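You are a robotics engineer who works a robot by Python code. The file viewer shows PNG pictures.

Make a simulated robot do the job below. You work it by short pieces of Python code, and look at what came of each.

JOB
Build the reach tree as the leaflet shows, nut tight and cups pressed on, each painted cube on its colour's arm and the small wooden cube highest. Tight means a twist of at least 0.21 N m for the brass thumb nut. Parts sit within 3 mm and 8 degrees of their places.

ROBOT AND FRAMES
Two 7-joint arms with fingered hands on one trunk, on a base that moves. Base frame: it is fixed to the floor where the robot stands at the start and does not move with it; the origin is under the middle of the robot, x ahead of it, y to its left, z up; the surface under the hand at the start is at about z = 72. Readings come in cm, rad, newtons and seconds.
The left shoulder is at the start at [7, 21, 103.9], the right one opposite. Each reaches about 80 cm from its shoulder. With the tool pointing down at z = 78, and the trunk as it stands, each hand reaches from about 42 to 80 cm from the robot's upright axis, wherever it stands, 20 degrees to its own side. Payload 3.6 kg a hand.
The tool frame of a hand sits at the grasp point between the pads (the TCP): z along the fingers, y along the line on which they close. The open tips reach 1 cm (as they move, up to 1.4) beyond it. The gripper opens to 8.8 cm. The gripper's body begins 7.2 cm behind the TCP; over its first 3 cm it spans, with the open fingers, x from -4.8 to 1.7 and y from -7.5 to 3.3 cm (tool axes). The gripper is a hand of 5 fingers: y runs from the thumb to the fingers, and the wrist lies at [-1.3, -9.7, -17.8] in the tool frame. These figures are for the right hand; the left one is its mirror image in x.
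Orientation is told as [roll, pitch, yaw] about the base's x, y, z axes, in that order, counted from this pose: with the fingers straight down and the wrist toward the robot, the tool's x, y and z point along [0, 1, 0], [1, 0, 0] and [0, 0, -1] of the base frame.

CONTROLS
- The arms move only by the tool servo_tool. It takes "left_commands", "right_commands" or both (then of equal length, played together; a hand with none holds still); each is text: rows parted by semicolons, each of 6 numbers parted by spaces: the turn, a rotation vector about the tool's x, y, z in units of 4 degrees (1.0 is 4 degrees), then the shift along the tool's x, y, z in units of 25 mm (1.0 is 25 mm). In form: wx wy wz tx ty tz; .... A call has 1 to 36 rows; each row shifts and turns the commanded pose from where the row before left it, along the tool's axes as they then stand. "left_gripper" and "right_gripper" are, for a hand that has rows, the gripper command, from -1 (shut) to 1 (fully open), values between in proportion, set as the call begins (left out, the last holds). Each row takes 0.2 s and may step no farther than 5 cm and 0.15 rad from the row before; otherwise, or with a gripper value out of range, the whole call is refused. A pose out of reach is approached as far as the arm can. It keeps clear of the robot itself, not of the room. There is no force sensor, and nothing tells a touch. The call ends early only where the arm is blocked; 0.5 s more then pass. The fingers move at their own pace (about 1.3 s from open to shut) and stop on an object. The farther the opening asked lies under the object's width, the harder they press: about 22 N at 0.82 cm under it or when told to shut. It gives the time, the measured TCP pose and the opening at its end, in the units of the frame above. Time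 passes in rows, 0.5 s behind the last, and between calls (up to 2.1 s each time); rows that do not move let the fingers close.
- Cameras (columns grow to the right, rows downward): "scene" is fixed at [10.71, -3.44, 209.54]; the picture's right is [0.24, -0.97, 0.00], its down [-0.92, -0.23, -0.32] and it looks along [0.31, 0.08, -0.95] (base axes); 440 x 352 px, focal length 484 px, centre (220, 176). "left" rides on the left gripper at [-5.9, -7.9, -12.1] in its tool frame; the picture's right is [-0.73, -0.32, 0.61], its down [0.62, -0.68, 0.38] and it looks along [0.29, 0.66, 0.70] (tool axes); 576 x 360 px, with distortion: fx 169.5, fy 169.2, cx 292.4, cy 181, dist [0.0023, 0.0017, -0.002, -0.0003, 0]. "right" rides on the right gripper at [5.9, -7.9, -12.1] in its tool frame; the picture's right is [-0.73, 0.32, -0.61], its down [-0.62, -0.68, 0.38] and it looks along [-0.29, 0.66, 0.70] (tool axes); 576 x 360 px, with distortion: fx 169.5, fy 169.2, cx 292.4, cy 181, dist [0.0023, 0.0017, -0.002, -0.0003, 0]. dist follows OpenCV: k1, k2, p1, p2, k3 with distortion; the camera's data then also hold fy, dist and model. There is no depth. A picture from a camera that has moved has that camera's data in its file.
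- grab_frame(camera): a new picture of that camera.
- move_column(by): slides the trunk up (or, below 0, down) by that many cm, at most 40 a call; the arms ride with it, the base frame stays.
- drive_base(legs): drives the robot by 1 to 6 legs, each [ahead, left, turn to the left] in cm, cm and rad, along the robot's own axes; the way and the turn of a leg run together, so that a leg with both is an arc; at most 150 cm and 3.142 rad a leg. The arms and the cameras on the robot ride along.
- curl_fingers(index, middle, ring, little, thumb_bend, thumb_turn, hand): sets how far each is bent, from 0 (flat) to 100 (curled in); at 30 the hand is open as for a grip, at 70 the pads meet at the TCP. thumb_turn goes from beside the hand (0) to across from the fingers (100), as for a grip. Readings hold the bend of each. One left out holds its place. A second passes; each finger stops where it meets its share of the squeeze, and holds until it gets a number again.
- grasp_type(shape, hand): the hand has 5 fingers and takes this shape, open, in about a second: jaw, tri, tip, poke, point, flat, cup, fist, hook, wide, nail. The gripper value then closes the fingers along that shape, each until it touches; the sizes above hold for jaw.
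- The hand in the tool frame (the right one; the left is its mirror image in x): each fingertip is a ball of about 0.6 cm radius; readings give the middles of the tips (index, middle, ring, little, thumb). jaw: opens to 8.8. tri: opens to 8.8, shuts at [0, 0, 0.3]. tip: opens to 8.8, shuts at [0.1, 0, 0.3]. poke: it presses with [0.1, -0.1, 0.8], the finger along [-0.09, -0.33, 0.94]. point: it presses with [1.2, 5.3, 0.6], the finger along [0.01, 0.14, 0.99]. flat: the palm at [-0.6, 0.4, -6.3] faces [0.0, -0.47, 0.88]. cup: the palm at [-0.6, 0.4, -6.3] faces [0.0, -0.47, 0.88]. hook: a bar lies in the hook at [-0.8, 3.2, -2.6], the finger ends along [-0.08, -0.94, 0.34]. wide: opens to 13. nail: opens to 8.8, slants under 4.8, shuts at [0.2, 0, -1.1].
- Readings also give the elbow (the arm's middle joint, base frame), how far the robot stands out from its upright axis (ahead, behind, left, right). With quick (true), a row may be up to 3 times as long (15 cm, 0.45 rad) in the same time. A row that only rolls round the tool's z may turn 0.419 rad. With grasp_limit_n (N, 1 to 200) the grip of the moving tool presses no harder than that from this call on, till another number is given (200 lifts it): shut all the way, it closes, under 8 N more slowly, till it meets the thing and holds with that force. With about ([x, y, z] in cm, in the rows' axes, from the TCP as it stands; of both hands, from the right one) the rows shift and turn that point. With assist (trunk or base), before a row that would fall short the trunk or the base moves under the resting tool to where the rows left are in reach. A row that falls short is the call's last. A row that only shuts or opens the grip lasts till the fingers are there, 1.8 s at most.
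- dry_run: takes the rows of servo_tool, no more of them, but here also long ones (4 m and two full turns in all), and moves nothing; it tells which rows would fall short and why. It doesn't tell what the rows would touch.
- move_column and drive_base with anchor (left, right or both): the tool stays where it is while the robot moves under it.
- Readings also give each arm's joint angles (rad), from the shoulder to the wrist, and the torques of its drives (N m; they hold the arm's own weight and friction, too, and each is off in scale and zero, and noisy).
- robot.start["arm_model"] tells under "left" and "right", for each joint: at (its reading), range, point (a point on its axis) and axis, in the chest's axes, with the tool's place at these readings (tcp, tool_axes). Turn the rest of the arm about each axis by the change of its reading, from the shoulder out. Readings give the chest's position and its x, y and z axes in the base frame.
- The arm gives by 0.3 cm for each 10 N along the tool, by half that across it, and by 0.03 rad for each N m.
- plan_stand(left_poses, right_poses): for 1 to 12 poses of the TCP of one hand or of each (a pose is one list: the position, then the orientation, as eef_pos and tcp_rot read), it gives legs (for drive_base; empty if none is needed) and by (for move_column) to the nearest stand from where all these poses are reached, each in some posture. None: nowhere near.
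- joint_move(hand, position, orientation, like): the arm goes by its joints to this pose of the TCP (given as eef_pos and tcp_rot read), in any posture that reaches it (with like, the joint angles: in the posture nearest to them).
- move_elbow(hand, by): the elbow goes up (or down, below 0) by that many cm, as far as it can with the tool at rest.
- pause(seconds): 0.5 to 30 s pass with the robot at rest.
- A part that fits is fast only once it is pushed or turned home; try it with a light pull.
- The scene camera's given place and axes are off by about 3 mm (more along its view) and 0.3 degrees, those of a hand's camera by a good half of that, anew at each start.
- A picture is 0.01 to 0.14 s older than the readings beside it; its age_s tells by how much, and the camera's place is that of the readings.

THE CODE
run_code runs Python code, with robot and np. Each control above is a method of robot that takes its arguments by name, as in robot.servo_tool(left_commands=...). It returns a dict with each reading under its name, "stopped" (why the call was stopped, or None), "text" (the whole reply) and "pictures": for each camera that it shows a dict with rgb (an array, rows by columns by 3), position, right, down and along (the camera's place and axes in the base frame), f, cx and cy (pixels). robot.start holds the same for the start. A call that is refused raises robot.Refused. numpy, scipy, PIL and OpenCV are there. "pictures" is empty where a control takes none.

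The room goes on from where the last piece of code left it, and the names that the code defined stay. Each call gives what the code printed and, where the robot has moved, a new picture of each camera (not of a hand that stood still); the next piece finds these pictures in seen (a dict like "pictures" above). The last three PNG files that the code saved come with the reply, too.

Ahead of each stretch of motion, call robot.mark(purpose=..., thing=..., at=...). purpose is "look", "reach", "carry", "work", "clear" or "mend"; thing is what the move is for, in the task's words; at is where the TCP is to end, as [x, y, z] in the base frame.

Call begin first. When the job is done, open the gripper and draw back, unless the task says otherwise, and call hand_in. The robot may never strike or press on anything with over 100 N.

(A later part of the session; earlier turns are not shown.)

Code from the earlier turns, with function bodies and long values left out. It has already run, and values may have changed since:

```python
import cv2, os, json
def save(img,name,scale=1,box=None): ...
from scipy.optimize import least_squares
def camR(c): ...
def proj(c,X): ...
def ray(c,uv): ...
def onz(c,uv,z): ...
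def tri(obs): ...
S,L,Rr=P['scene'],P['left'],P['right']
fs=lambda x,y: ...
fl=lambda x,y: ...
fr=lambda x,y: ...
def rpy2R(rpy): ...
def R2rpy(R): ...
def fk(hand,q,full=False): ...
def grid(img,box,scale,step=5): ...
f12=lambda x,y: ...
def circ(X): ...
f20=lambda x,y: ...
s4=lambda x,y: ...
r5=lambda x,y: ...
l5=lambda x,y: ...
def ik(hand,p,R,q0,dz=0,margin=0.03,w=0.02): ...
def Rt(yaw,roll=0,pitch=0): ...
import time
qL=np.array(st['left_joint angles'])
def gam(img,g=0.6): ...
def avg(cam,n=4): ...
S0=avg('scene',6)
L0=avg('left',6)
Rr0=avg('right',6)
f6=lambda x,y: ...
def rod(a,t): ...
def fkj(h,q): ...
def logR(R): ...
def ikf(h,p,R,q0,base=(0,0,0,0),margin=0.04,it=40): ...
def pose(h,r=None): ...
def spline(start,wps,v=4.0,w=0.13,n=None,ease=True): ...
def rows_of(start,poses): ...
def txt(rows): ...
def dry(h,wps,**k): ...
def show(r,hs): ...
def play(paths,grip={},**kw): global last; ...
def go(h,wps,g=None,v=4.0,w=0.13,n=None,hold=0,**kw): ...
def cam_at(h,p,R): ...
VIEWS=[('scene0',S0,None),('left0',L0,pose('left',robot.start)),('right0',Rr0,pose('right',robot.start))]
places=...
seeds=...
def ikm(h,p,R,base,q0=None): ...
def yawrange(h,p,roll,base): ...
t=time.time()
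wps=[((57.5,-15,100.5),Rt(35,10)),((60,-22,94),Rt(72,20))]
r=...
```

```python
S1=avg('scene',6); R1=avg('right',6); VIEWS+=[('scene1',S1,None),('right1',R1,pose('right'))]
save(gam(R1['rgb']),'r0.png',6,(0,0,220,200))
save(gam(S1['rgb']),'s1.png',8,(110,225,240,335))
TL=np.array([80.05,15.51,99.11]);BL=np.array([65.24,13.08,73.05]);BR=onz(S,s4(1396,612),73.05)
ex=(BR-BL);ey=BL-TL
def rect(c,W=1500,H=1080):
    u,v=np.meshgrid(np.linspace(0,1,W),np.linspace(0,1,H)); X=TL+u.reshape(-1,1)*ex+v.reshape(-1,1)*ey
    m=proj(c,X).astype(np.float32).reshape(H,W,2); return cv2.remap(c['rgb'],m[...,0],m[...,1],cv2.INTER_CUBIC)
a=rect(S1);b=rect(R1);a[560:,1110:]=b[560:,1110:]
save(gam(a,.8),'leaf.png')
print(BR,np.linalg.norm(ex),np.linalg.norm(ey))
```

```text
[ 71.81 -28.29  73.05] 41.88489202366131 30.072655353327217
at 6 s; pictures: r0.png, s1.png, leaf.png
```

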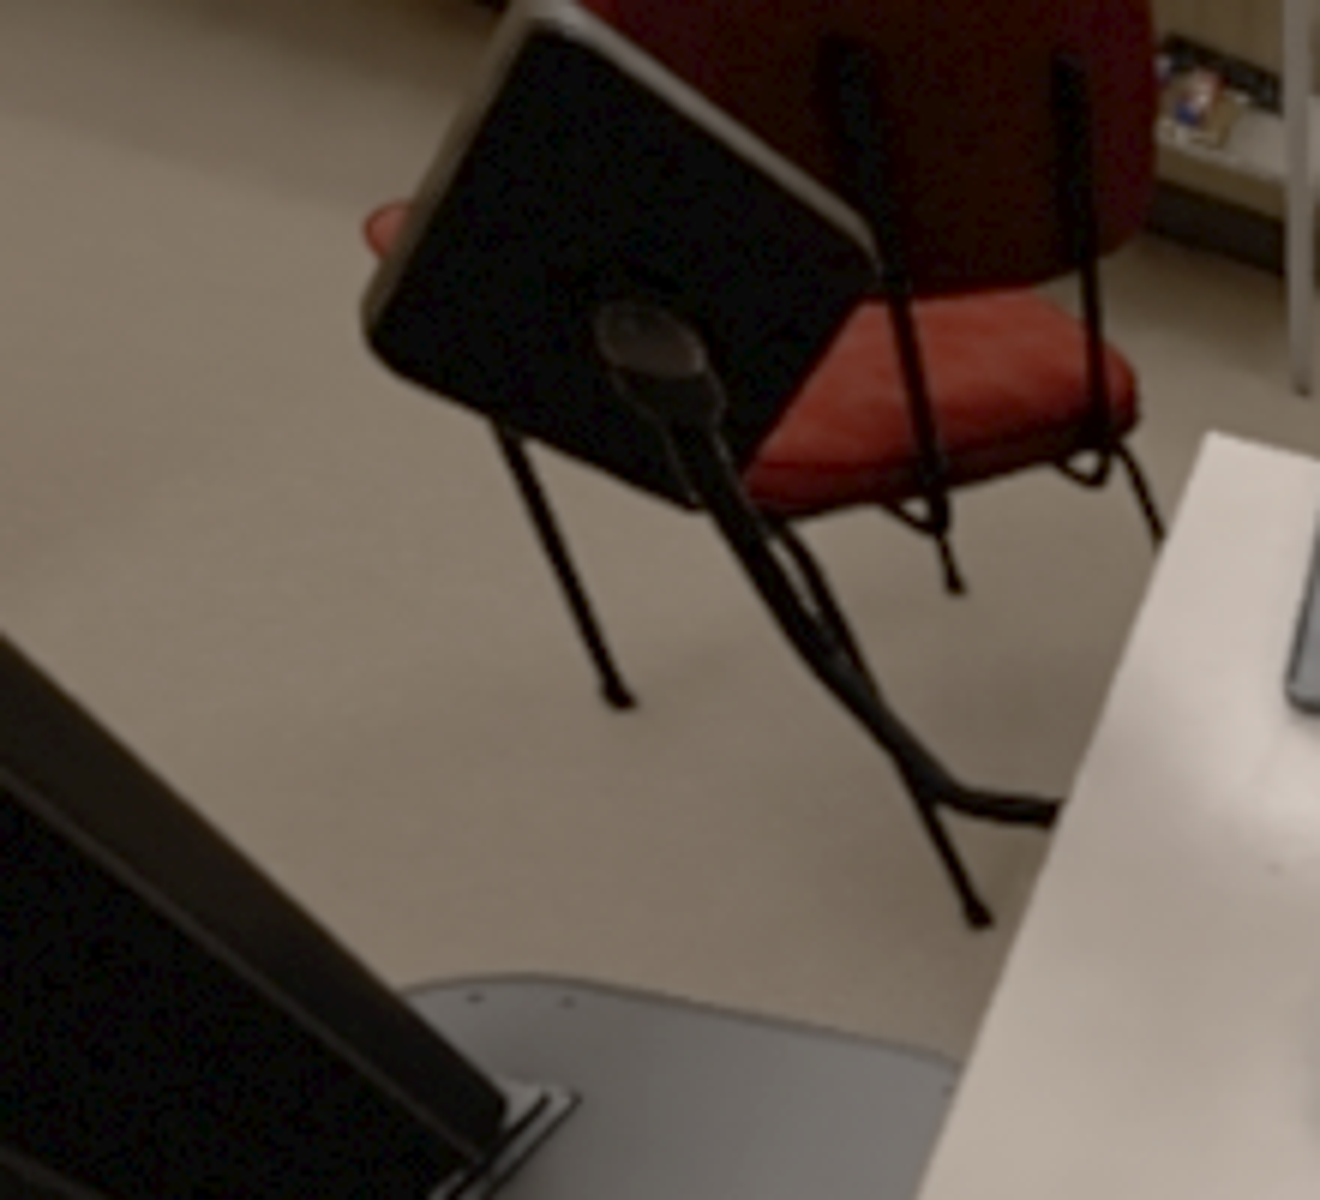

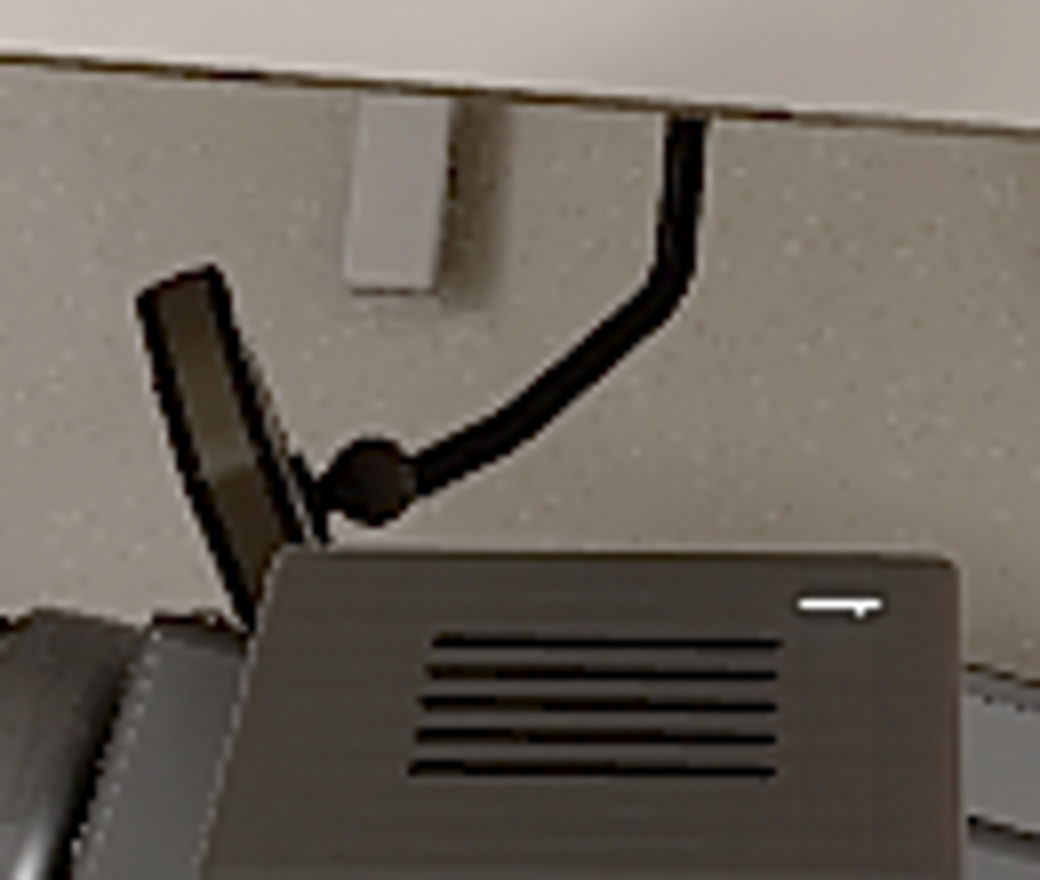

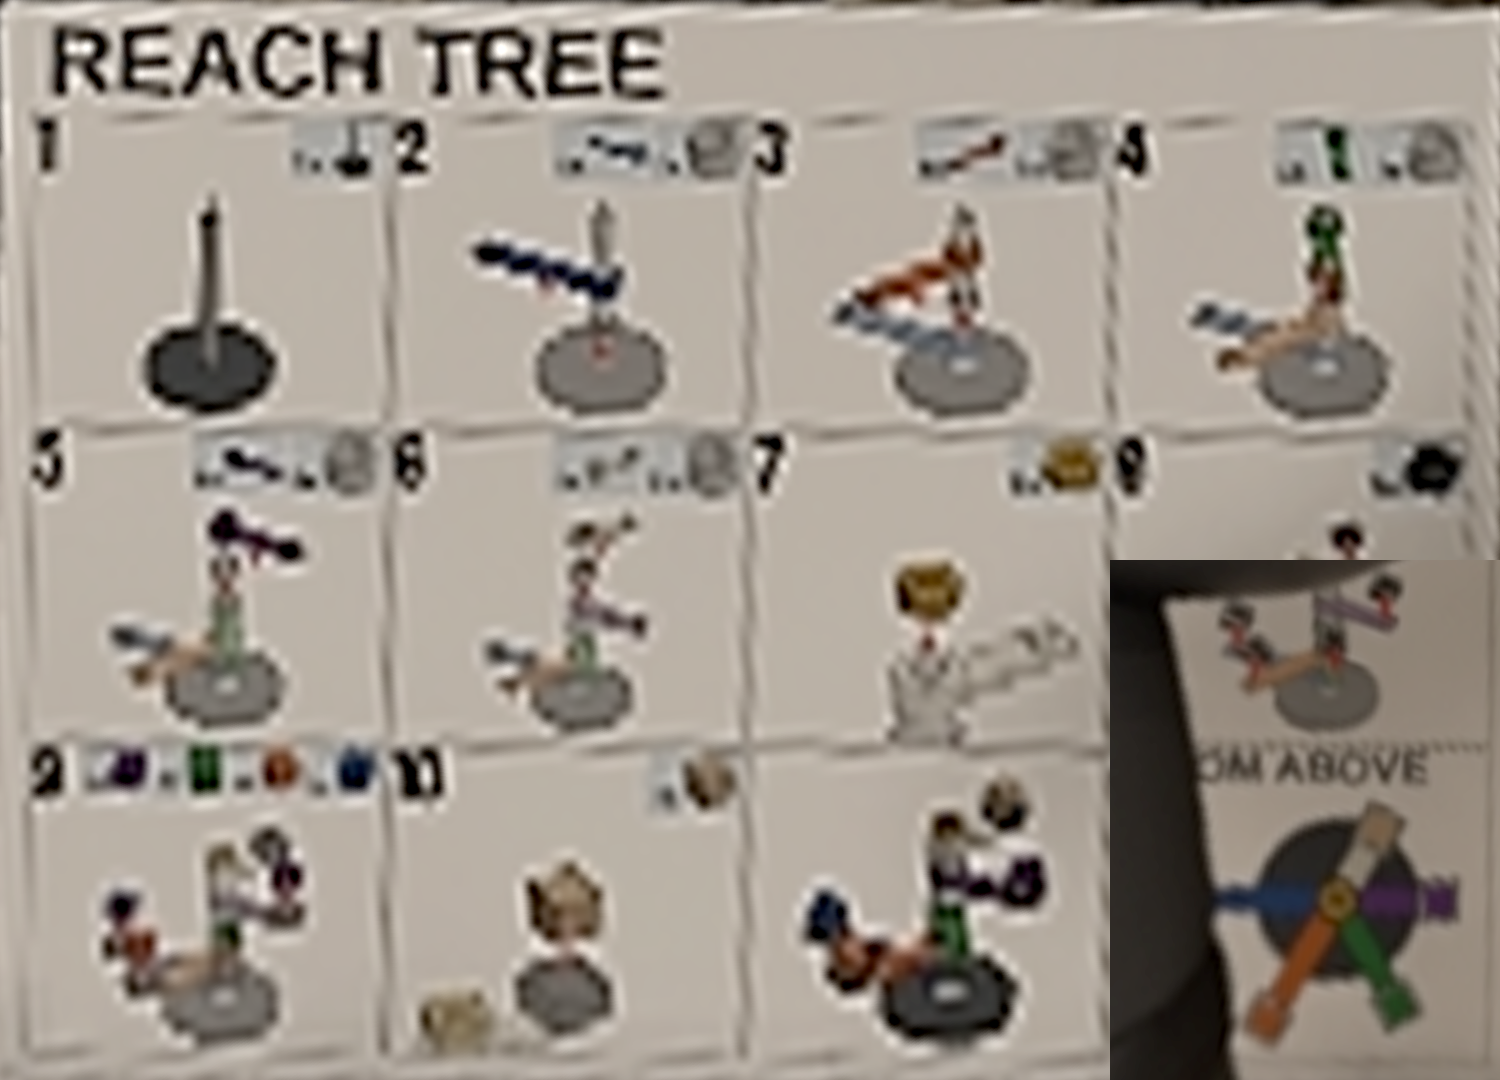

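```python
a6=lambda x,y:(x/6-.5,y/6-.5); b8=lambda x,y:(110+x/8-.5,225+y/8-.5)
print('ball',tri([(S1,b8(372,482)),(R1,a6(655,350))]))
print('bend',tri([(S1,b8(672,280)),(R1,a6(935,785))]))
print('edge',tri([(S1,b8(688,118)),(R1,a6(1055,812))]))
print('front top',tri([(S1,b8(215,268)),(R1,a6(878,265))]))
n=np.array([0.45,-0.89,0])
for nm,uv in dict(tb=a6(545,20),tf=a6(880,265),bf=a6(700,505),bb=a6(365,335)).items():
    for y in (17,21,25):
        d=ray(R1,uv);X=R1['position']+d*(y-R1['position'][1])/d[1]; print(nm,X,(proj(S1,X)[0]+.5-[110,225])*8)
for z in (25,30,35,40): print('column foot',onz(R1,a6(505,1090),z),onz(R1,a6(575,1098),z),onz(R1,a6(520,975),z),onz(R1,a6(950,1055),z))
for z in (125,130,135,140): print('head',onz(S1,b8(285,550),z),onz(S1,b8(955,560),z),onz(S0,f6(512,518),z-12),onz(S0,f6(945,522),z-12))
```

```text
ball (array([19.52, 16.04, 80.26]), [array([0. , 0.1]), array([ 0.1, -0. ])])
bend (array([29.54,  8.96, 68.75]), [array([0.7, 1.4]), array([ 1.8, -0.5])])
edge (array([34.84,  9.49, 69.02]), [array([1.6, 3.4]), array([ 4.2, -1.3])])
front top (array([24.64, 22.48, 83.26]), [array([0. , 0.1]), array([ 0.1, -0. ])])
tb [19.96 17.   89.42] [308.65 429.56]
tb [16.81 21.   87.84] [161.84 504.55]
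tb [13.65 25.   86.27] [ 17.07 578.52]
tf [28.04 17.   85.85] [396.78 194.53]
tf [25.59 21.   83.97] [264.06 248.03]
tf [23.14 25.   82.09] [134.15 300.41]
bf [17.68 17.   73.3 ] [355.69 550.18]
bf [14.33 21.   70.33] [229.41 624.82]
bf [10.98 25.   67.35] [106.98 697.17]
bb [ 8.17 17.   76.27] [261.82 830.08]
bb [ 3.99 21.   73.55] [122.52 928.87]
bb [-0.18 25.   70.83] [ -13.36 1025.23]
column foot [-9.32 11.78 25.  ] [-5.6  12.13 25.  ] [-14.32  21.19  25.  ] [13.25 21.85 25.  ]
column foot [-5.35  9.31 30.  ] [-1.86  9.63 30.  ] [-10.05  18.15  30.  ] [15.86 18.77 30.  ]
column foot [-1.37  6.83 35.  ] [ 1.89  7.13 35.  ] [-5.77 15.1  35.  ] [18.46 15.68 35.  ]
column foot [ 2.6   4.36 40.  ] [ 5.64  4.64 40.  ] [-1.49 12.06 40.  ] [21.07 12.6  40.  ]
head [ 14.67  10.71 125.  ] [ 17.92  -3.2  125.  ] [ 14.31  10.47 113.  ] [ 17.57  -3.13 113.  ]
head [ 14.44   9.87 130.  ] [ 17.5   -3.21 130.  ] [ 14.13   9.75 118.  ] [ 17.22  -3.14 118.  ]
head [ 14.2    9.03 135.  ] [ 17.07  -3.23 135.  ] [ 13.94   9.03 123.  ] [ 16.86  -3.16 123.  ]
head [ 13.97   8.2  140.  ] [ 16.64  -3.24 140.  ] [ 13.75   8.31 128.  ] [ 16.51  -3.18 128.  ]
at 6 s; pictures: none, as the robot has not moved
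```

```python
c8=lambda x,y:(460+x/8-.5,220+y/8-.5)
for z in (5,10): print([onz(L0,c8(*p),z)[:2] for p in [(928,470),(680,555),(575,610),(555,820),(650,970),(780,1115),(460,700)]])
def yr(h,p,roll,base,ys,q0=None):
    res=[];q=q0
    for y in ys:
        if q is None: q,e=ikm(h,p,Rt(y,roll),base)
        else: q,e=ikf(h,p,Rt(y,roll),q,base,it=60)
        res.append(e<0.1)
        if e>=0.1: break
    n=sum(res); return ys[n-1] if n else None
t=time.time()
for bx,by,hd in [(10,0,0),(12,0,0),(12,-3,0),(12,0,.15),(14,-3,.15),(10,0,-.1)]:
    for dz in (6,12,18,24):
        b=(bx,by,hd,dz)
        print(b,'bluepick',yr('left',(54,35.6,74),-32,b,list(range(-30,-130,-5))),'top',yr('left',(56.4,-2.7,96),-32,b,list(range(-10,90,5))),'far',yr('left',(78.7,35.2,74),-32,b,list(range(50,-40,-5))),'cube',yr('left',(80,26,74.5),0,b,list(range(0,-90,-5))),yr('left',(80,26,74.5),0,b,list(range(0,90,5))))
print(time.time()-t)
```

```text
[array([21.29,  0.67]), array([21.32,  8.82]), array([20.85, 13.1 ]), array([15.62, 19.64]), array([11.36, 21.18]), array([ 7.43, 21.61]), array([19.52, 18.83])]
[array([21.98,  2.1 ]), array([22.01,  9.87]), array([21.56, 13.94]), array([16.58, 20.16]), array([12.52, 21.64]), array([ 8.78, 22.05]), array([20.29, 19.4 ])]
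(10, 0, 0, 6) bluepick -75 top 40 far 5 cube -40 20
(10, 0, 0, 12) bluepick -70 top 35 far 20 cube -20 20
(10, 0, 0, 18) bluepick -55 top 30 far 40 cube None None
(10, 0, 0, 24) bluepick -35 top 50 far None cube None None
(12, 0, 0, 6) bluepick -80 top 35 far 0 cube -50 25
(12, 0, 0, 12) bluepick -75 top 30 far 10 cube -35 25
(12, 0, 0, 18) bluepick -65 top 25 far 30 cube -10 15
(12, 0, 0, 24) bluepick -40 top 50 far None cube None None
(12, -3, 0, 6) bluepick -70 top 5 far 5 cube -45 30
(12, -3, 0, 12) bluepick -65 top 30 far 15 cube -30 25
(12, -3, 0, 18) bluepick -55 top 25 far 35 cube -5 15
(12, -3, 0, 24) bluepick -30 top 55 far None cube None None
(12, 0, 0.15, 6) bluepick -70 top 40 far 10 cube -30 15
(12, 0, 0.15, 12) bluepick -65 top 35 far 25 cube -10 15
(12, 0, 0.15, 18) bluepick -55 top 35 far None cube None None
(12, 0, 0.15, 24) bluepick -30 top 50 far None cube None None
(14, -3, 0.15, 6) bluepick -70 top 40 far 10 cube -40 20
(14, -3, 0.15, 12) bluepick -65 top 30 far 20 cube -25 20
(14, -3, 0.15, 18) bluepick -55 top 30 far 40 cube None None
(14, -3, 0.15, 24) bluepick -30 top 55 far None cube None None
(10, 0, -0.1, 6) bluepick -75 top 10 far 0 cube -50 30
(10, 0, -0.1, 12) bluepick -75 top -10 far 10 cube -35 25
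(10, 0, -0.1, 18) bluepick -65 top 25 far 30 cube -10 15
(10, 0, -0.1, 24) bluepick -40 top 50 far None cube None None
18.24730610847473
at 6 s; pictures: none, as the robot has not moved
```

```python
robot.mark(purpose='reach',thing='parts in the tray',at=[54.7,36.5,98])
r=robot.drive_base(legs=[[11,0,0]],anchor='right'); last=r
print(r['text'])
r=robot.grasp_type(shape='tri',hand='left'); last=r
print(r['text'])
CMD={h:pose(h) for h in ('left','right')}
```

```text
clock: 9.2
left_eef_pos: [54.38, 36.45, 97.95]
left_tcp_rot: [-0.002, 0.002, 0.001]
left_opening: 8.79
left_shape: jaw
left_bend: [30.0, 30.0, 30.0, 30.0, 30.0, 97.0]
left_fingertips: [[-0.47, 4.93, 0.19], [0.92, 5.06, 0.26], [2.32, 4.98, -0.05], [3.58, 4.82, -1.6], [-0.01, -5.01, 0.07]]
left_joint angles: [-0.086, 1.234, 0.278, 2.236, 1.07, -1.367, 0.55]
left_joint torques: [5.73, 10.06, 6.09, 0.39, -0.27, 0.55, 0.0]
left_elbow: [19.97, 49.98, 106.53]
right_eef_pos: [59.77, -22.06, 94.18]
right_tcp_rot: [0.346, -0.001, 1.257]
right_opening: 8.76
right_shape: jaw
right_bend: [30.0, 30.0, 30.0, 30.0, 30.0, 97.0]
right_fingertips: [[0.43, 4.92, 0.21], [-0.91, 4.95, 0.29], [-2.32, 4.99, 0.1], [-3.54, 4.78, -1.58], [-0.01, -4.99, 0.15]]
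right_joint angles: [1.862, 0.925, -2.18, 1.508, 2.56, -1.054, -0.991]
right_joint torques: [11.21, -1.11, 6.84, -1.44, 0.47, -0.09, -0.04]
right_elbow: [37.81, -44.13, 120.15]
trunk travel left (down, up): [-69.5, 24.5]
robot x, y, heading: [10.8, 0.01, 0.001]
stands out: [57.2, 26.7, 57.8, 51.5]
chest position: [11.22, 0.05, 115.91]
chest axes: [[1.0, 0.0012, -0.0021], [-0.0012, 1.0, -0.0003], [0.0021, 0.0003, 1.0]]
clock: 10.2
left_eef_pos: [54.4, 36.46, 97.94]
left_tcp_rot: [-0.002, 0.002, 0.001]
left_opening: 8.64
left_shape: tri
left_bend: [31.0, 30.0, 93.0, 91.0, 30.0, 97.0]
left_fingertips: [[-0.72, 4.94, 0.22], [0.65, 4.9, 0.29], [2.1, -0.57, -4.41], [3.08, -0.85, -4.57], [-0.01, -5.01, 0.07]]
left_joint angles: [-0.084, 1.236, 0.276, 2.236, 1.07, -1.367, 0.55]
left_joint torques: [5.63, 9.82, 6.31, 0.69, -0.25, 0.49, -0.06]
left_elbow: [19.97, 49.98, 106.53]
right_eef_pos: [59.78, -22.06, 94.15]
right_tcp_rot: [0.348, 0.001, 1.257]
right_opening: 8.76
right_shape: jaw
right_bend: [30.0, 30.0, 30.0, 30.0, 30.0, 97.0]
right_fingertips: [[0.43, 4.92, 0.21], [-0.91, 4.95, 0.29], [-2.32, 4.99, 0.1], [-3.54, 4.78, -1.58], [-0.01, -4.99, 0.15]]
right_joint angles: [1.862, 0.925, -2.178, 1.508, 2.56, -1.054, -0.991]
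right_joint torques: [11.91, -1.51, 6.74, -0.94, 0.46, -0.01, -0.04]
right_elbow: [37.63, -43.93, 120.06]
trunk travel left (down, up): [-69.5, 24.5]
robot x, y, heading: [10.79, 0.01, 0.001]
stands out: [57.3, 26.7, 57.8, 51.5]
chest position: [11.22, 0.05, 115.91]
chest axes: [[1.0, 0.0012, -0.0023], [-0.0012, 1.0, -0.0003], [0.0023, 0.0003, 1.0]]
at 10 s; pictures: scene, left
```

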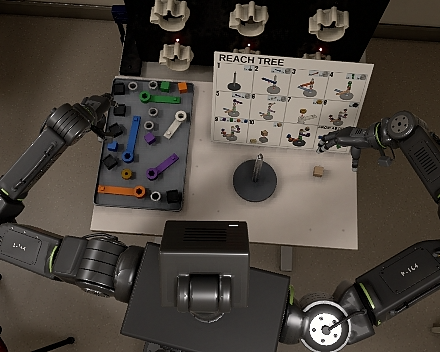

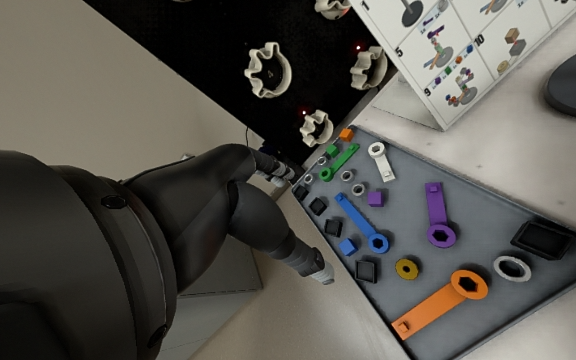

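```python
L1=avg('left',6); R2=avg('right',6); S2=avg('scene',6)
VIEWS+=[('left1',L1,pose('left')),('right2',R2,pose('right'))]
def ortho(c,ctr,half,z,ppc=40,g=None):
    hx,hy=(half,half) if np.isscalar(half) else half
    H,W=int(2*hx*ppc),int(2*hy*ppc)
    u,v=np.meshgrid(np.arange(W),np.arange(H))
    X=np.stack([ctr[0]+hx-(v.ravel()+.5)/ppc,ctr[1]+hy-(u.ravel()+.5)/ppc,np.full(u.size,z)],1)
    m=proj(c,X).astype(np.float32).reshape(H,W,2)
    im=cv2.remap(c['rgb'],m[...,0],m[...,1],cv2.INTER_CUBIC)
    if g: im=gam(im,g)
    return im
def ogrid(im,ctr,half,ppc,step=2):
    hx,hy=(half,half) if np.isscalar(half) else half
    im=im.copy()
    for x in np.arange(np.ceil((ctr[0]-hx)/step)*step,ctr[0]+hx,step):
        v=int((ctr[0]+hx-x)*ppc); cv2.line(im,(0,v),(10,v),(255,255,0),1); cv2.putText(im,'%g'%x,(12,v+4),0,.45,(255,255,0),1)
        for y in np.arange(np.ceil((ctr[1]-hy)/step)*step,ctr[1]+hy,step):
            u=int((ctr[1]+hy-y)*ppc); cv2.circle(im,(u,v),1,(255,255,0),-1)
    for y in np.arange(np.ceil((ctr[1]-hy)/step)*step,ctr[1]+hy,step):
        u=int((ctr[1]+hy-y)*ppc); cv2.putText(im,'%g'%y,(u-8,14),0,.45,(255,255,0),1)
    return im
ctr=(60,32);hf=(23,17)
ims=[ogrid(ortho(c,ctr,hf,74.8,28,.8),ctr,hf,28) for c in (L1,S0)]
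save(np.hstack(ims),'o.png')
save(gam(L1['rgb'],.8),'l0.png',6,(285,115,576,360))
```

```text
at 10 s; pictures: o.png, l0.png
```

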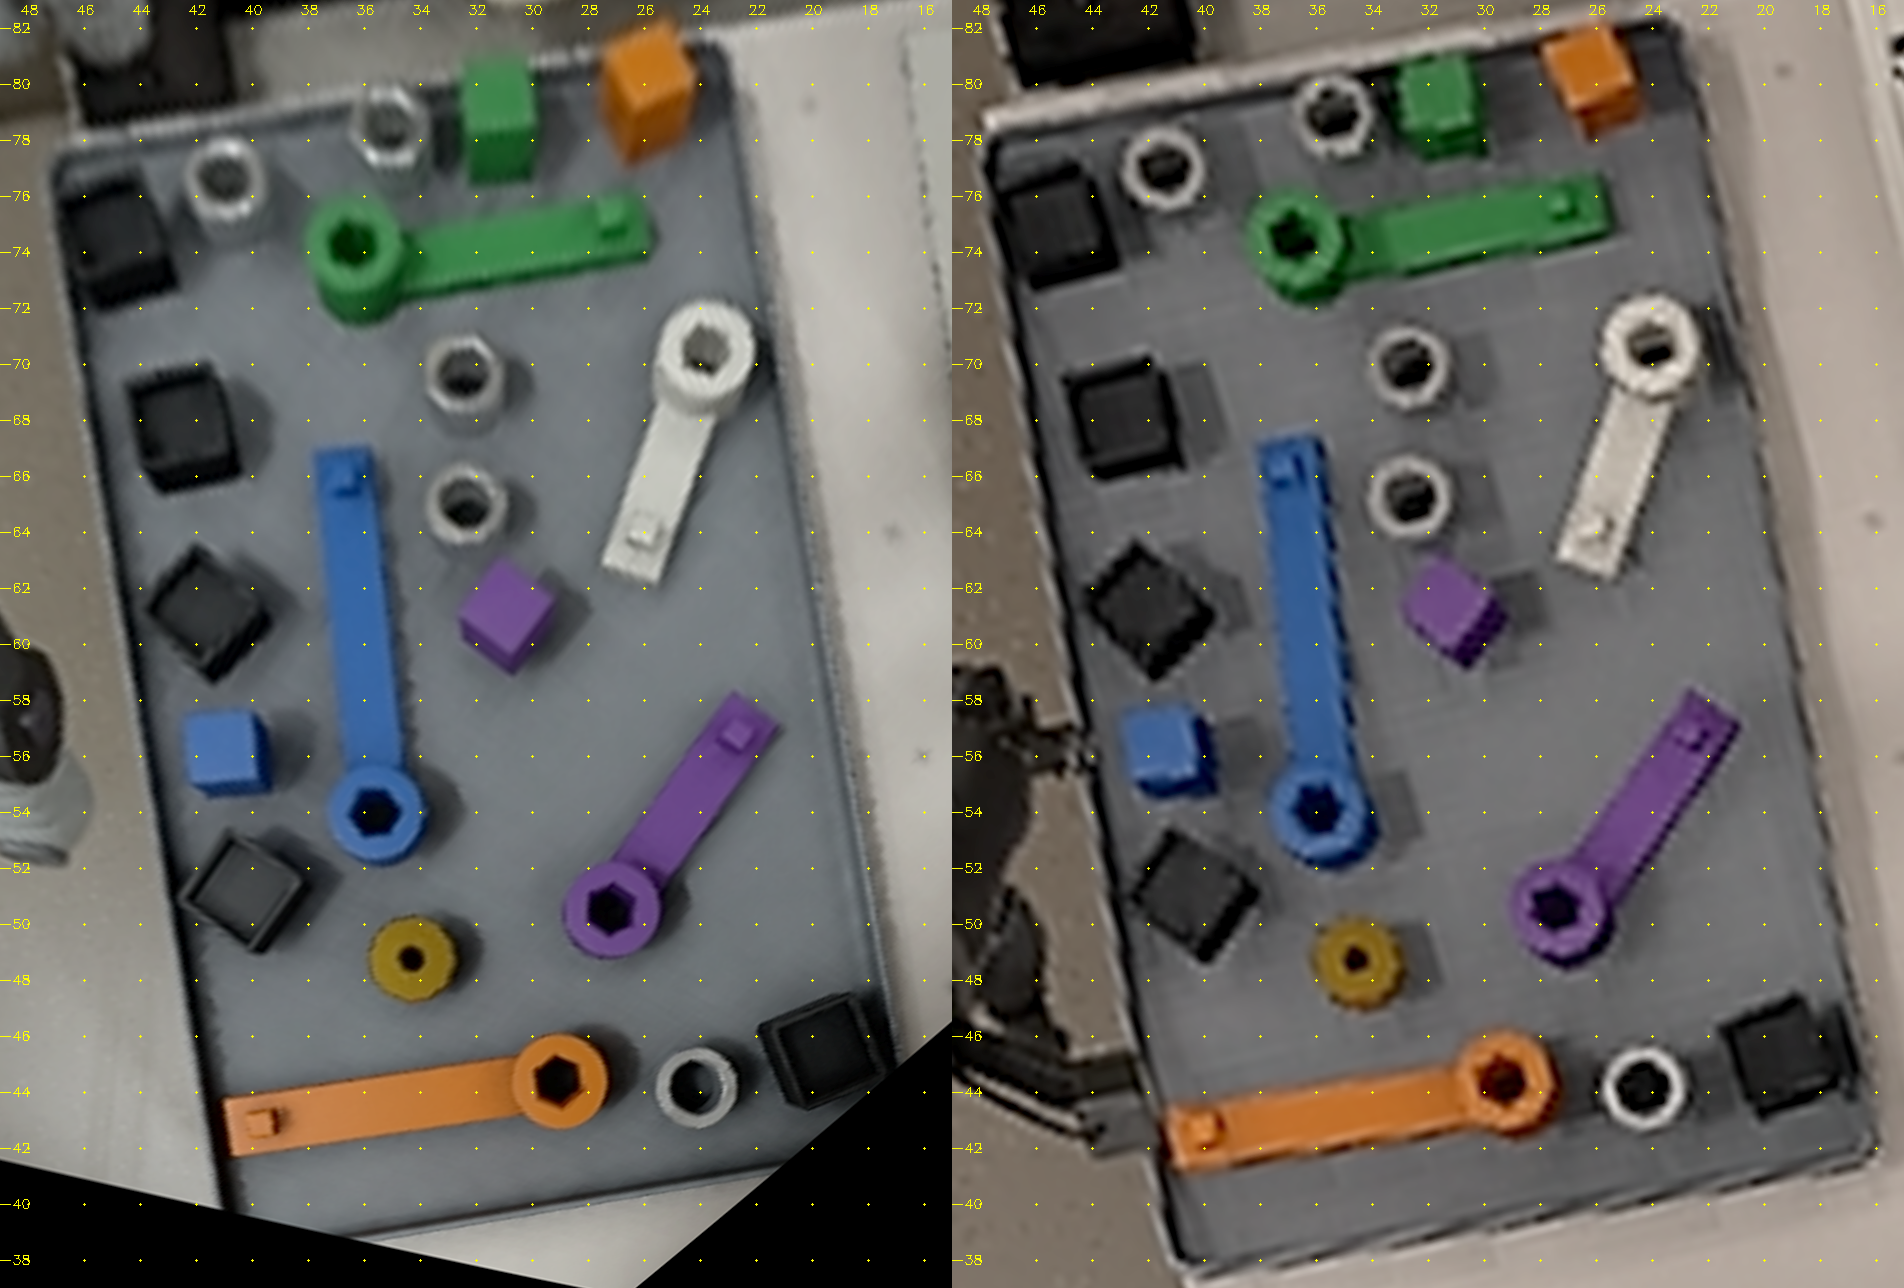

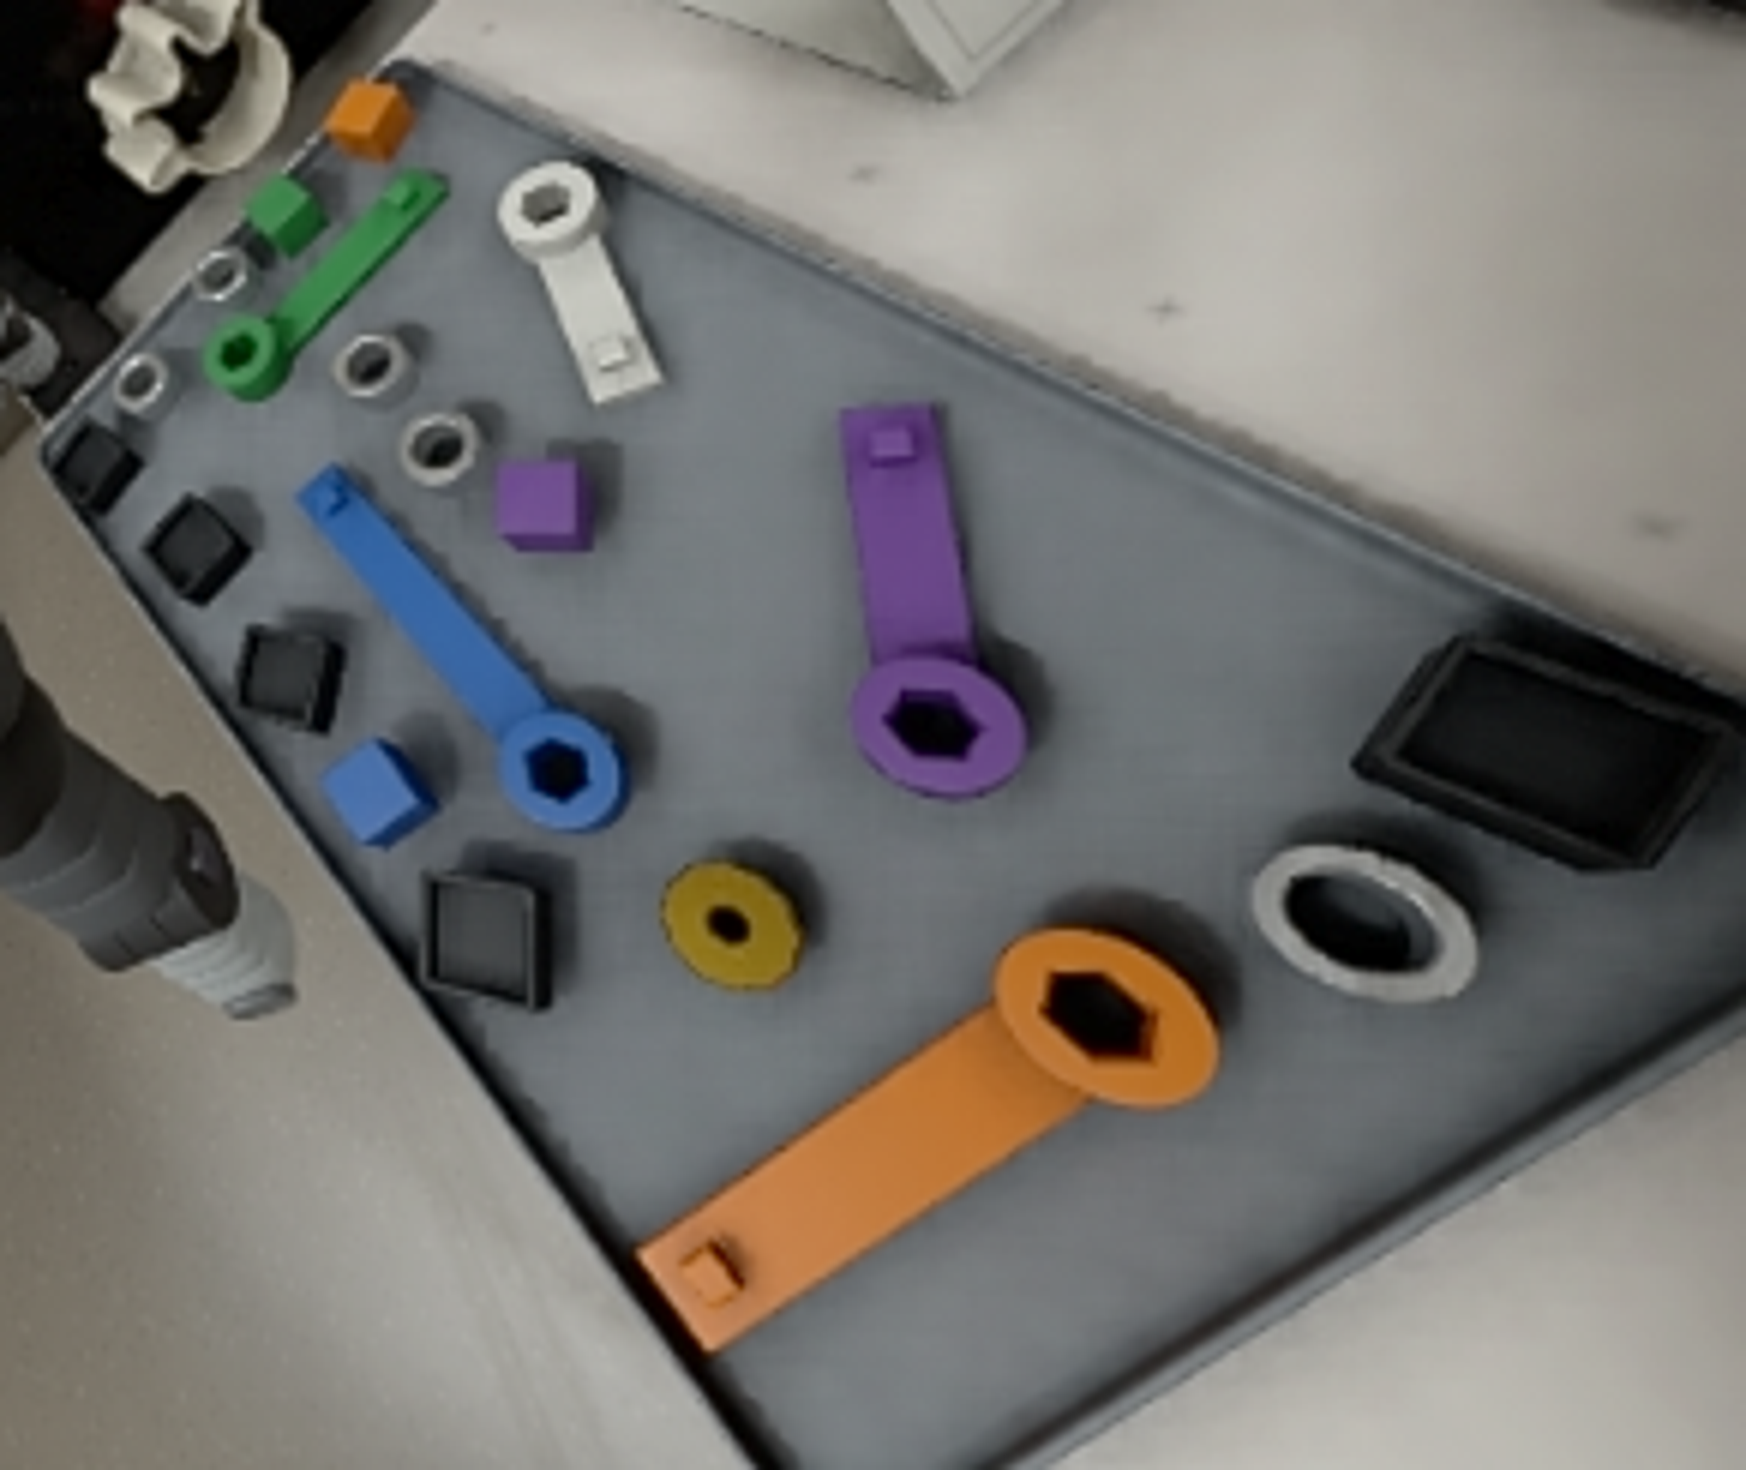

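```python
from scipy.ndimage import map_coordinates, gaussian_filter, spline_filter
def prep(c):
    if '_f' not in c:
        im=255*(c['rgb'].astype(float)/255.)
        c['_f']=[spline_filter(gaussian_filter(im[...,k],0.4),3) for k in range(3)]
    return c['_f']
def samp(c,uv):
    F=prep(c); sh=uv.shape[:-1]; uv=uv.reshape(-1,2)
    return np.stack([map_coordinates(f,[uv[:,1],uv[:,0]],order=3,prefilter=False,mode='nearest') for f in F],-1).reshape(*sh,3)
def edges(c,X,T,N,search,pol=None,ming=3):
    uv=proj(c,X); t=proj(c,X+0.01*T)-uv; t/=np.linalg.norm(t,axis=1)[:,None]
    n=np.stack([t[:,1],-t[:,0]],1); n*=np.sign(np.sum(n*(proj(c,X+0.01*N)-uv),1))[:,None]
    s=np.arange(-search-.25,search+.26,.125)
    pr=samp(c,uv[:,None,:]+s[None,:,None]*n[:,None,:])
    d=(pr[:,2:]-pr[:,:-2])/.25; s=s[1:-1]
    g=np.linalg.norm(d,axis=2)
    if pol is not None:
        pol=np.broadcast_to(pol,(len(X),)); gs=d.sum(2)*pol[:,None]/1.732
        g=np.where(pol[:,None]!=0,np.maximum(gs,0),g)
    k=np.argmax(g,1); i=np.arange(len(X)); ok=(k>0)&(k<len(s)-1)&(g[i,k]>ming)
    H,W=c['rgb'].shape[:2]; ok&=(uv[:,0]>2)&(uv[:,0]<W-3)&(uv[:,1]>2)&(uv[:,1]<H-3)
    k=np.clip(k,1,len(s)-2); a,b,cc=g[i,k-1],g[i,k],g[i,k+1]
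    off=s[k]+.125*np.clip(0.5*(a-cc)/np.minimum(a-2*b+cc,-1e-9),-1,1)
    return uv+off[:,None]*n,n,ok,b
def fit(items,x0,searches=(3,2,1.2,1.0),fs=0.25,prior=None,ming=3):
    """items: list of (cam, fn); fn(x)->X,T,N,pol"""
    x=np.array(x0,float)
    for s in searches:
        obs=[]
        for c,fn in items:
            X,T,N,pol=fn(x); e,n,ok,g=edges(c,X,T,N,s,pol,ming); obs.append((e,n,ok,np.clip(g/25,0.3,1)))
        def res(x):
            r=[(np.sum((proj(c,fn(x)[0])-e)*n,1)*w)[ok] for (c,fn),(e,n,ok,w) in zip(items,obs)]
            if prior is not None: r.append(prior(x))
            return np.concatenate(r)
        r=least_squares(res,x,loss='cauchy',f_scale=fs); x=r.x
    return x,float(np.median(abs(r.fun))),int(sum(o[2].sum() for o in obs)),obs
def circle(ctr,r,pol=0,n=48,a0=0,a1=360,R=np.eye(3)):
    a=np.radians(np.linspace(a0,a1,n,endpoint=False)); N=np.stack([np.cos(a),np.sin(a),0*a],1); T=np.stack([-np.sin(a),np.cos(a),0*a],1)
    return np.array(ctr)+(r*N)@R.T,T@R.T,N@R.T,np.full(n,pol)
def seg(a,b,N,pol=0,n=6,m=0.2):
    a=np.array(a,float);b=np.array(b,float); t=np.linspace(m,1-m,n)[:,None]
    return a+(b-a)*t,np.tile((b-a)/np.linalg.norm(b-a),(n,1)),np.tile(N,(n,1)).astype(float),np.full(n,pol)
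def cat(*ps): return tuple(np.concatenate([p[k] for p in ps]) for k in range(4))
def poly(ctr,af,ang,k=6,pol=0,n=5,R=np.eye(3),sides=None,m=0.2):
    out=[]
    for i in (range(k) if sides is None else sides):
        a=np.radians(ang+360/k*i); N=R@np.array([np.cos(a),np.sin(a),0]);T=R@np.array([-np.sin(a),np.cos(a),0]); h=af/2*np.tan(np.pi/k); mid=np.array(ctr)+N*af/2
        out.append(seg(mid-T*h,mid+T*h,N,pol,n,m))
    return cat(*out)
def overlay(c,Xs,box=None,scale=10,g=.7,pad=14,extra=None):
    uv=proj(c,Xs)
    if box is None: box=(int(uv[:,0].min()-pad),int(uv[:,1].min()-pad),int(uv[:,0].max()+pad),int(uv[:,1].max()+pad))
    H,W=c['rgb'].shape[:2]; x0,y0,x1,y1=max(box[0],0),max(box[1],0),min(box[2],W),min(box[3],H)
    im=cv2.resize(gam(c['rgb'][y0:y1,x0:x1],g),None,fx=scale,fy=scale,interpolation=cv2.INTER_CUBIC)
    for u,v in uv: cv2.circle(im,(int((u-x0+.5)*scale),int((v-y0+.5)*scale)),1,(255,0,0),-1)
    if extra is not None:
        for u,v in proj(c,extra): cv2.circle(im,(int((u-x0+.5)*scale),int((v-y0+.5)*scale)),2,(0,255,255),-1)
    return im
def tile(ims,name,cols=3):
    H=max(i.shape[0] for i in ims);W=max(i.shape[1] for i in ims); rows=(len(ims)+cols-1)//cols
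    o=np.zeros((H*rows,W*min(cols,len(ims)),3),np.uint8)
    for k,i in enumerate(ims): o[k//cols*H:k//cols*H+i.shape[0],k%cols*W:k%cols*W+i.shape[1]]=i
    save(o,name)
HUB=dict(blue=(53.95,35.6,6),orange=(44.35,29.1,98),green=(74.3,36.45,-82),purple=(50.5,27.2,-35),white=(70.5,23.9,162))
SP=dict(near=(44.2,24.15),mid1=(65,32.4),mid2=(69.7,32.5),far1=(78.7,35.2),far2=(76.7,41.1))
def hubfn(z): return lambda x: cat(circle((x[0],x[1],z),x[2]),poly((x[0],x[1],z),x[3],x[4],pol=1))
def spfn(z): return lambda x: cat(circle((x[0],x[1],z),x[2],-1),circle((x[0],x[1],z),x[3],1))
OBS={}
for vn,c in [('scene0',S0),('left0',L0),('left1',L1),('right0',Rr0)]:
    for k,(x,y,a) in HUB.items():
        if vn=='right0' and k not in('white','green'): continue
        s=(1.5,1,1) if vn=='scene0' else (2,1.5,1,1)
        f=fit([(c,hubfn(74.8))],[x,y,1.7,1.5,a],s); print(vn,k,f[:3]); OBS[vn,k]=proj(c,[*f[0][:2],74.8])[0]
    for k,(x,y) in SP.items():
        if vn=='right0' and k=='near': continue
        f=fit([(c,spfn(74.8))],[x,y,1.4,.92],(2,1.5,1,1)); print(vn,k,f[:3]); OBS[vn,k]=proj(c,[*f[0][:2],74.8])[0]
```

```text
scene0 blue (array([54.06, 35.94,  1.65,  1.72,  4.98]), 0.11450628326564385, 78)
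scene0 orange (array([44.4 , 29.32,  1.7 ,  1.69, 97.54]), 0.09140403506923586, 75)
scene0 green (array([ 74.49,  36.79,   1.69,   1.7 , -80.45]), 0.13365594330290304, 73)
scene0 purple (array([ 50.57,  27.43,   1.68,   1.63, -38.18]), 0.10498619641736522, 75)
scene0 white (array([ 70.67,  24.05,   1.69,   1.64, 154.46]), 0.09686536799160528, 78)
scene0 near (array([44.13, 24.3 ,  1.41,  1.  ]), 0.049419293226799846, 96)
scene0 mid1 (array([65.24, 32.66,  1.43,  0.94]), 0.07668024904258892, 96)
scene0 mid2 (array([69.94, 32.74,  1.4 ,  0.94]), 0.07046194834471461, 96)
scene0 far1 (array([78.9 , 35.41,  1.41,  0.93]), 0.10157565144415974, 96)
scene0 far2 (array([76.98, 41.42,  1.43,  0.93]), 0.08964627645099424, 96)
left0 blue (array([53.99, 35.55,  1.68,  1.7 ,  9.37]), 0.07203071230857991, 74)
left0 orange (array([44.36, 28.92,  1.69,  1.67, 98.96]), 0.0677147424820721, 78)
left0 green (array([ 74.23,  36.41,   0.83,   1.63, -71.13]), 0.08448823016739576, 78)
left0 purple (array([ 50.53,  27.05,   1.69,   1.7 , -35.29]), 0.09543197293849309, 78)
left0 white (array([ 70.57,  23.7 ,   1.71,   1.62, 165.54]), 0.07991085708453455, 77)
left0 near (array([44.08, 24.  ,  1.43,  0.96]), 0.11996705816029192, 96)
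left0 mid1 (array([64.88, 32.4 ,  1.41,  0.93]), 0.12505046267240333, 96)
left0 mid2 (array([69.56, 32.48,  1.42,  0.93]), 0.08254783481075498, 92)
left0 far1 (array([78.43, 35.08,  1.46,  0.82]), 0.17037191284270947, 96)
left0 far2 (array([76.52, 41.03,  1.48,  0.89]), 0.08879938618348311, 86)
left1 blue (array([53.98, 35.6 ,  1.67,  1.69,  2.76]), 0.07484437293115143, 78)
left1 orange (array([44.37, 29.03,  1.68,  1.7 , 99.02]), 0.13462649660029818, 77)
left1 green (array([ 74.29,  36.4 ,   1.71,   1.68, -78.75]), 0.07907085742862374, 75)
left1 purple (array([ 50.53,  27.14,   1.67,   1.68, -35.77]), 0.13191257417036756, 78)
left1 white (array([ 70.51,  23.76,   1.68,   1.67, 166.5 ]), 0.06900096454493163, 77)
left1 near (array([44.15, 24.14,  1.42,  0.97]), 0.1887455778948365, 95)
left1 mid1 (array([65.  , 32.39,  1.39,  0.91]), 0.11984473118732117, 96)
left1 mid2 (array([69.64, 32.45,  1.4 ,  0.92]), 0.12700674336929083, 96)
left1 far1 (array([78.46, 35.11,  1.42,  0.91]), 0.10620846123962792, 92)
left1 far2 (array([76.59, 40.97,  1.44,  0.9 ]), 0.07759357928532792, 96)
right0 green (array([ 74.53,  36.84,   1.69,   1.69, -81.58]), 0.1567352047382405, 76)
right0 white (array([ 70.67,  24.06,   1.71,   1.66, 159.95]), 0.06145959101680587, 78)
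right0 mid1 (array([65.17, 32.59,  1.43,  0.98]), 0.13570258284745607, 96)
right0 mid2 (array([69.87, 32.67,  1.42,  0.97]), 0.13991143893931313, 96)
right0 far1 (array([78.85, 35.38,  1.45,  0.96]), 0.20978157228775754, 94)
right0 far2 (array([76.94, 41.34,  1.44,  0.96]), 0.21333177403453207, 96)
at 10 s; pictures: none, as the robot has not moved
```

```python
def hexpts(x,y,af,ang,z): 
    a=np.radians(ang+30+60*np.arange(6)); return np.stack([x+af/1.732*np.cos(a),y+af/1.732*np.sin(a),np.full(6,z)],1)
def postmodel(x,y,af,ang,z0,z1,zs):
    a=hexpts(x,y,af,ang,z0);b=hexpts(x,y,af,ang,z1)
    return np.vstack([np.linspace(a[i],b[i],12) for i in range(6)]+[circle((x,y,zs),.4,n=16)[0],circle((x,y,z0),6.55,n=60)[0]])
ims=[]
for c in (R2,Rr0,S1,L0):
    ims.append(overlay(c,postmodel(56.45,-2.72,1.6,110,73.4,92.2,94.2),scale=7 if c is not S1 else 11,pad=6))
tile(ims,'o.png',2)
save(gam(R2['rgb'],.7),'r0.png',24,(245,80,295,130))
```

```text
at 10 s; pictures: o.png, r0.png
```

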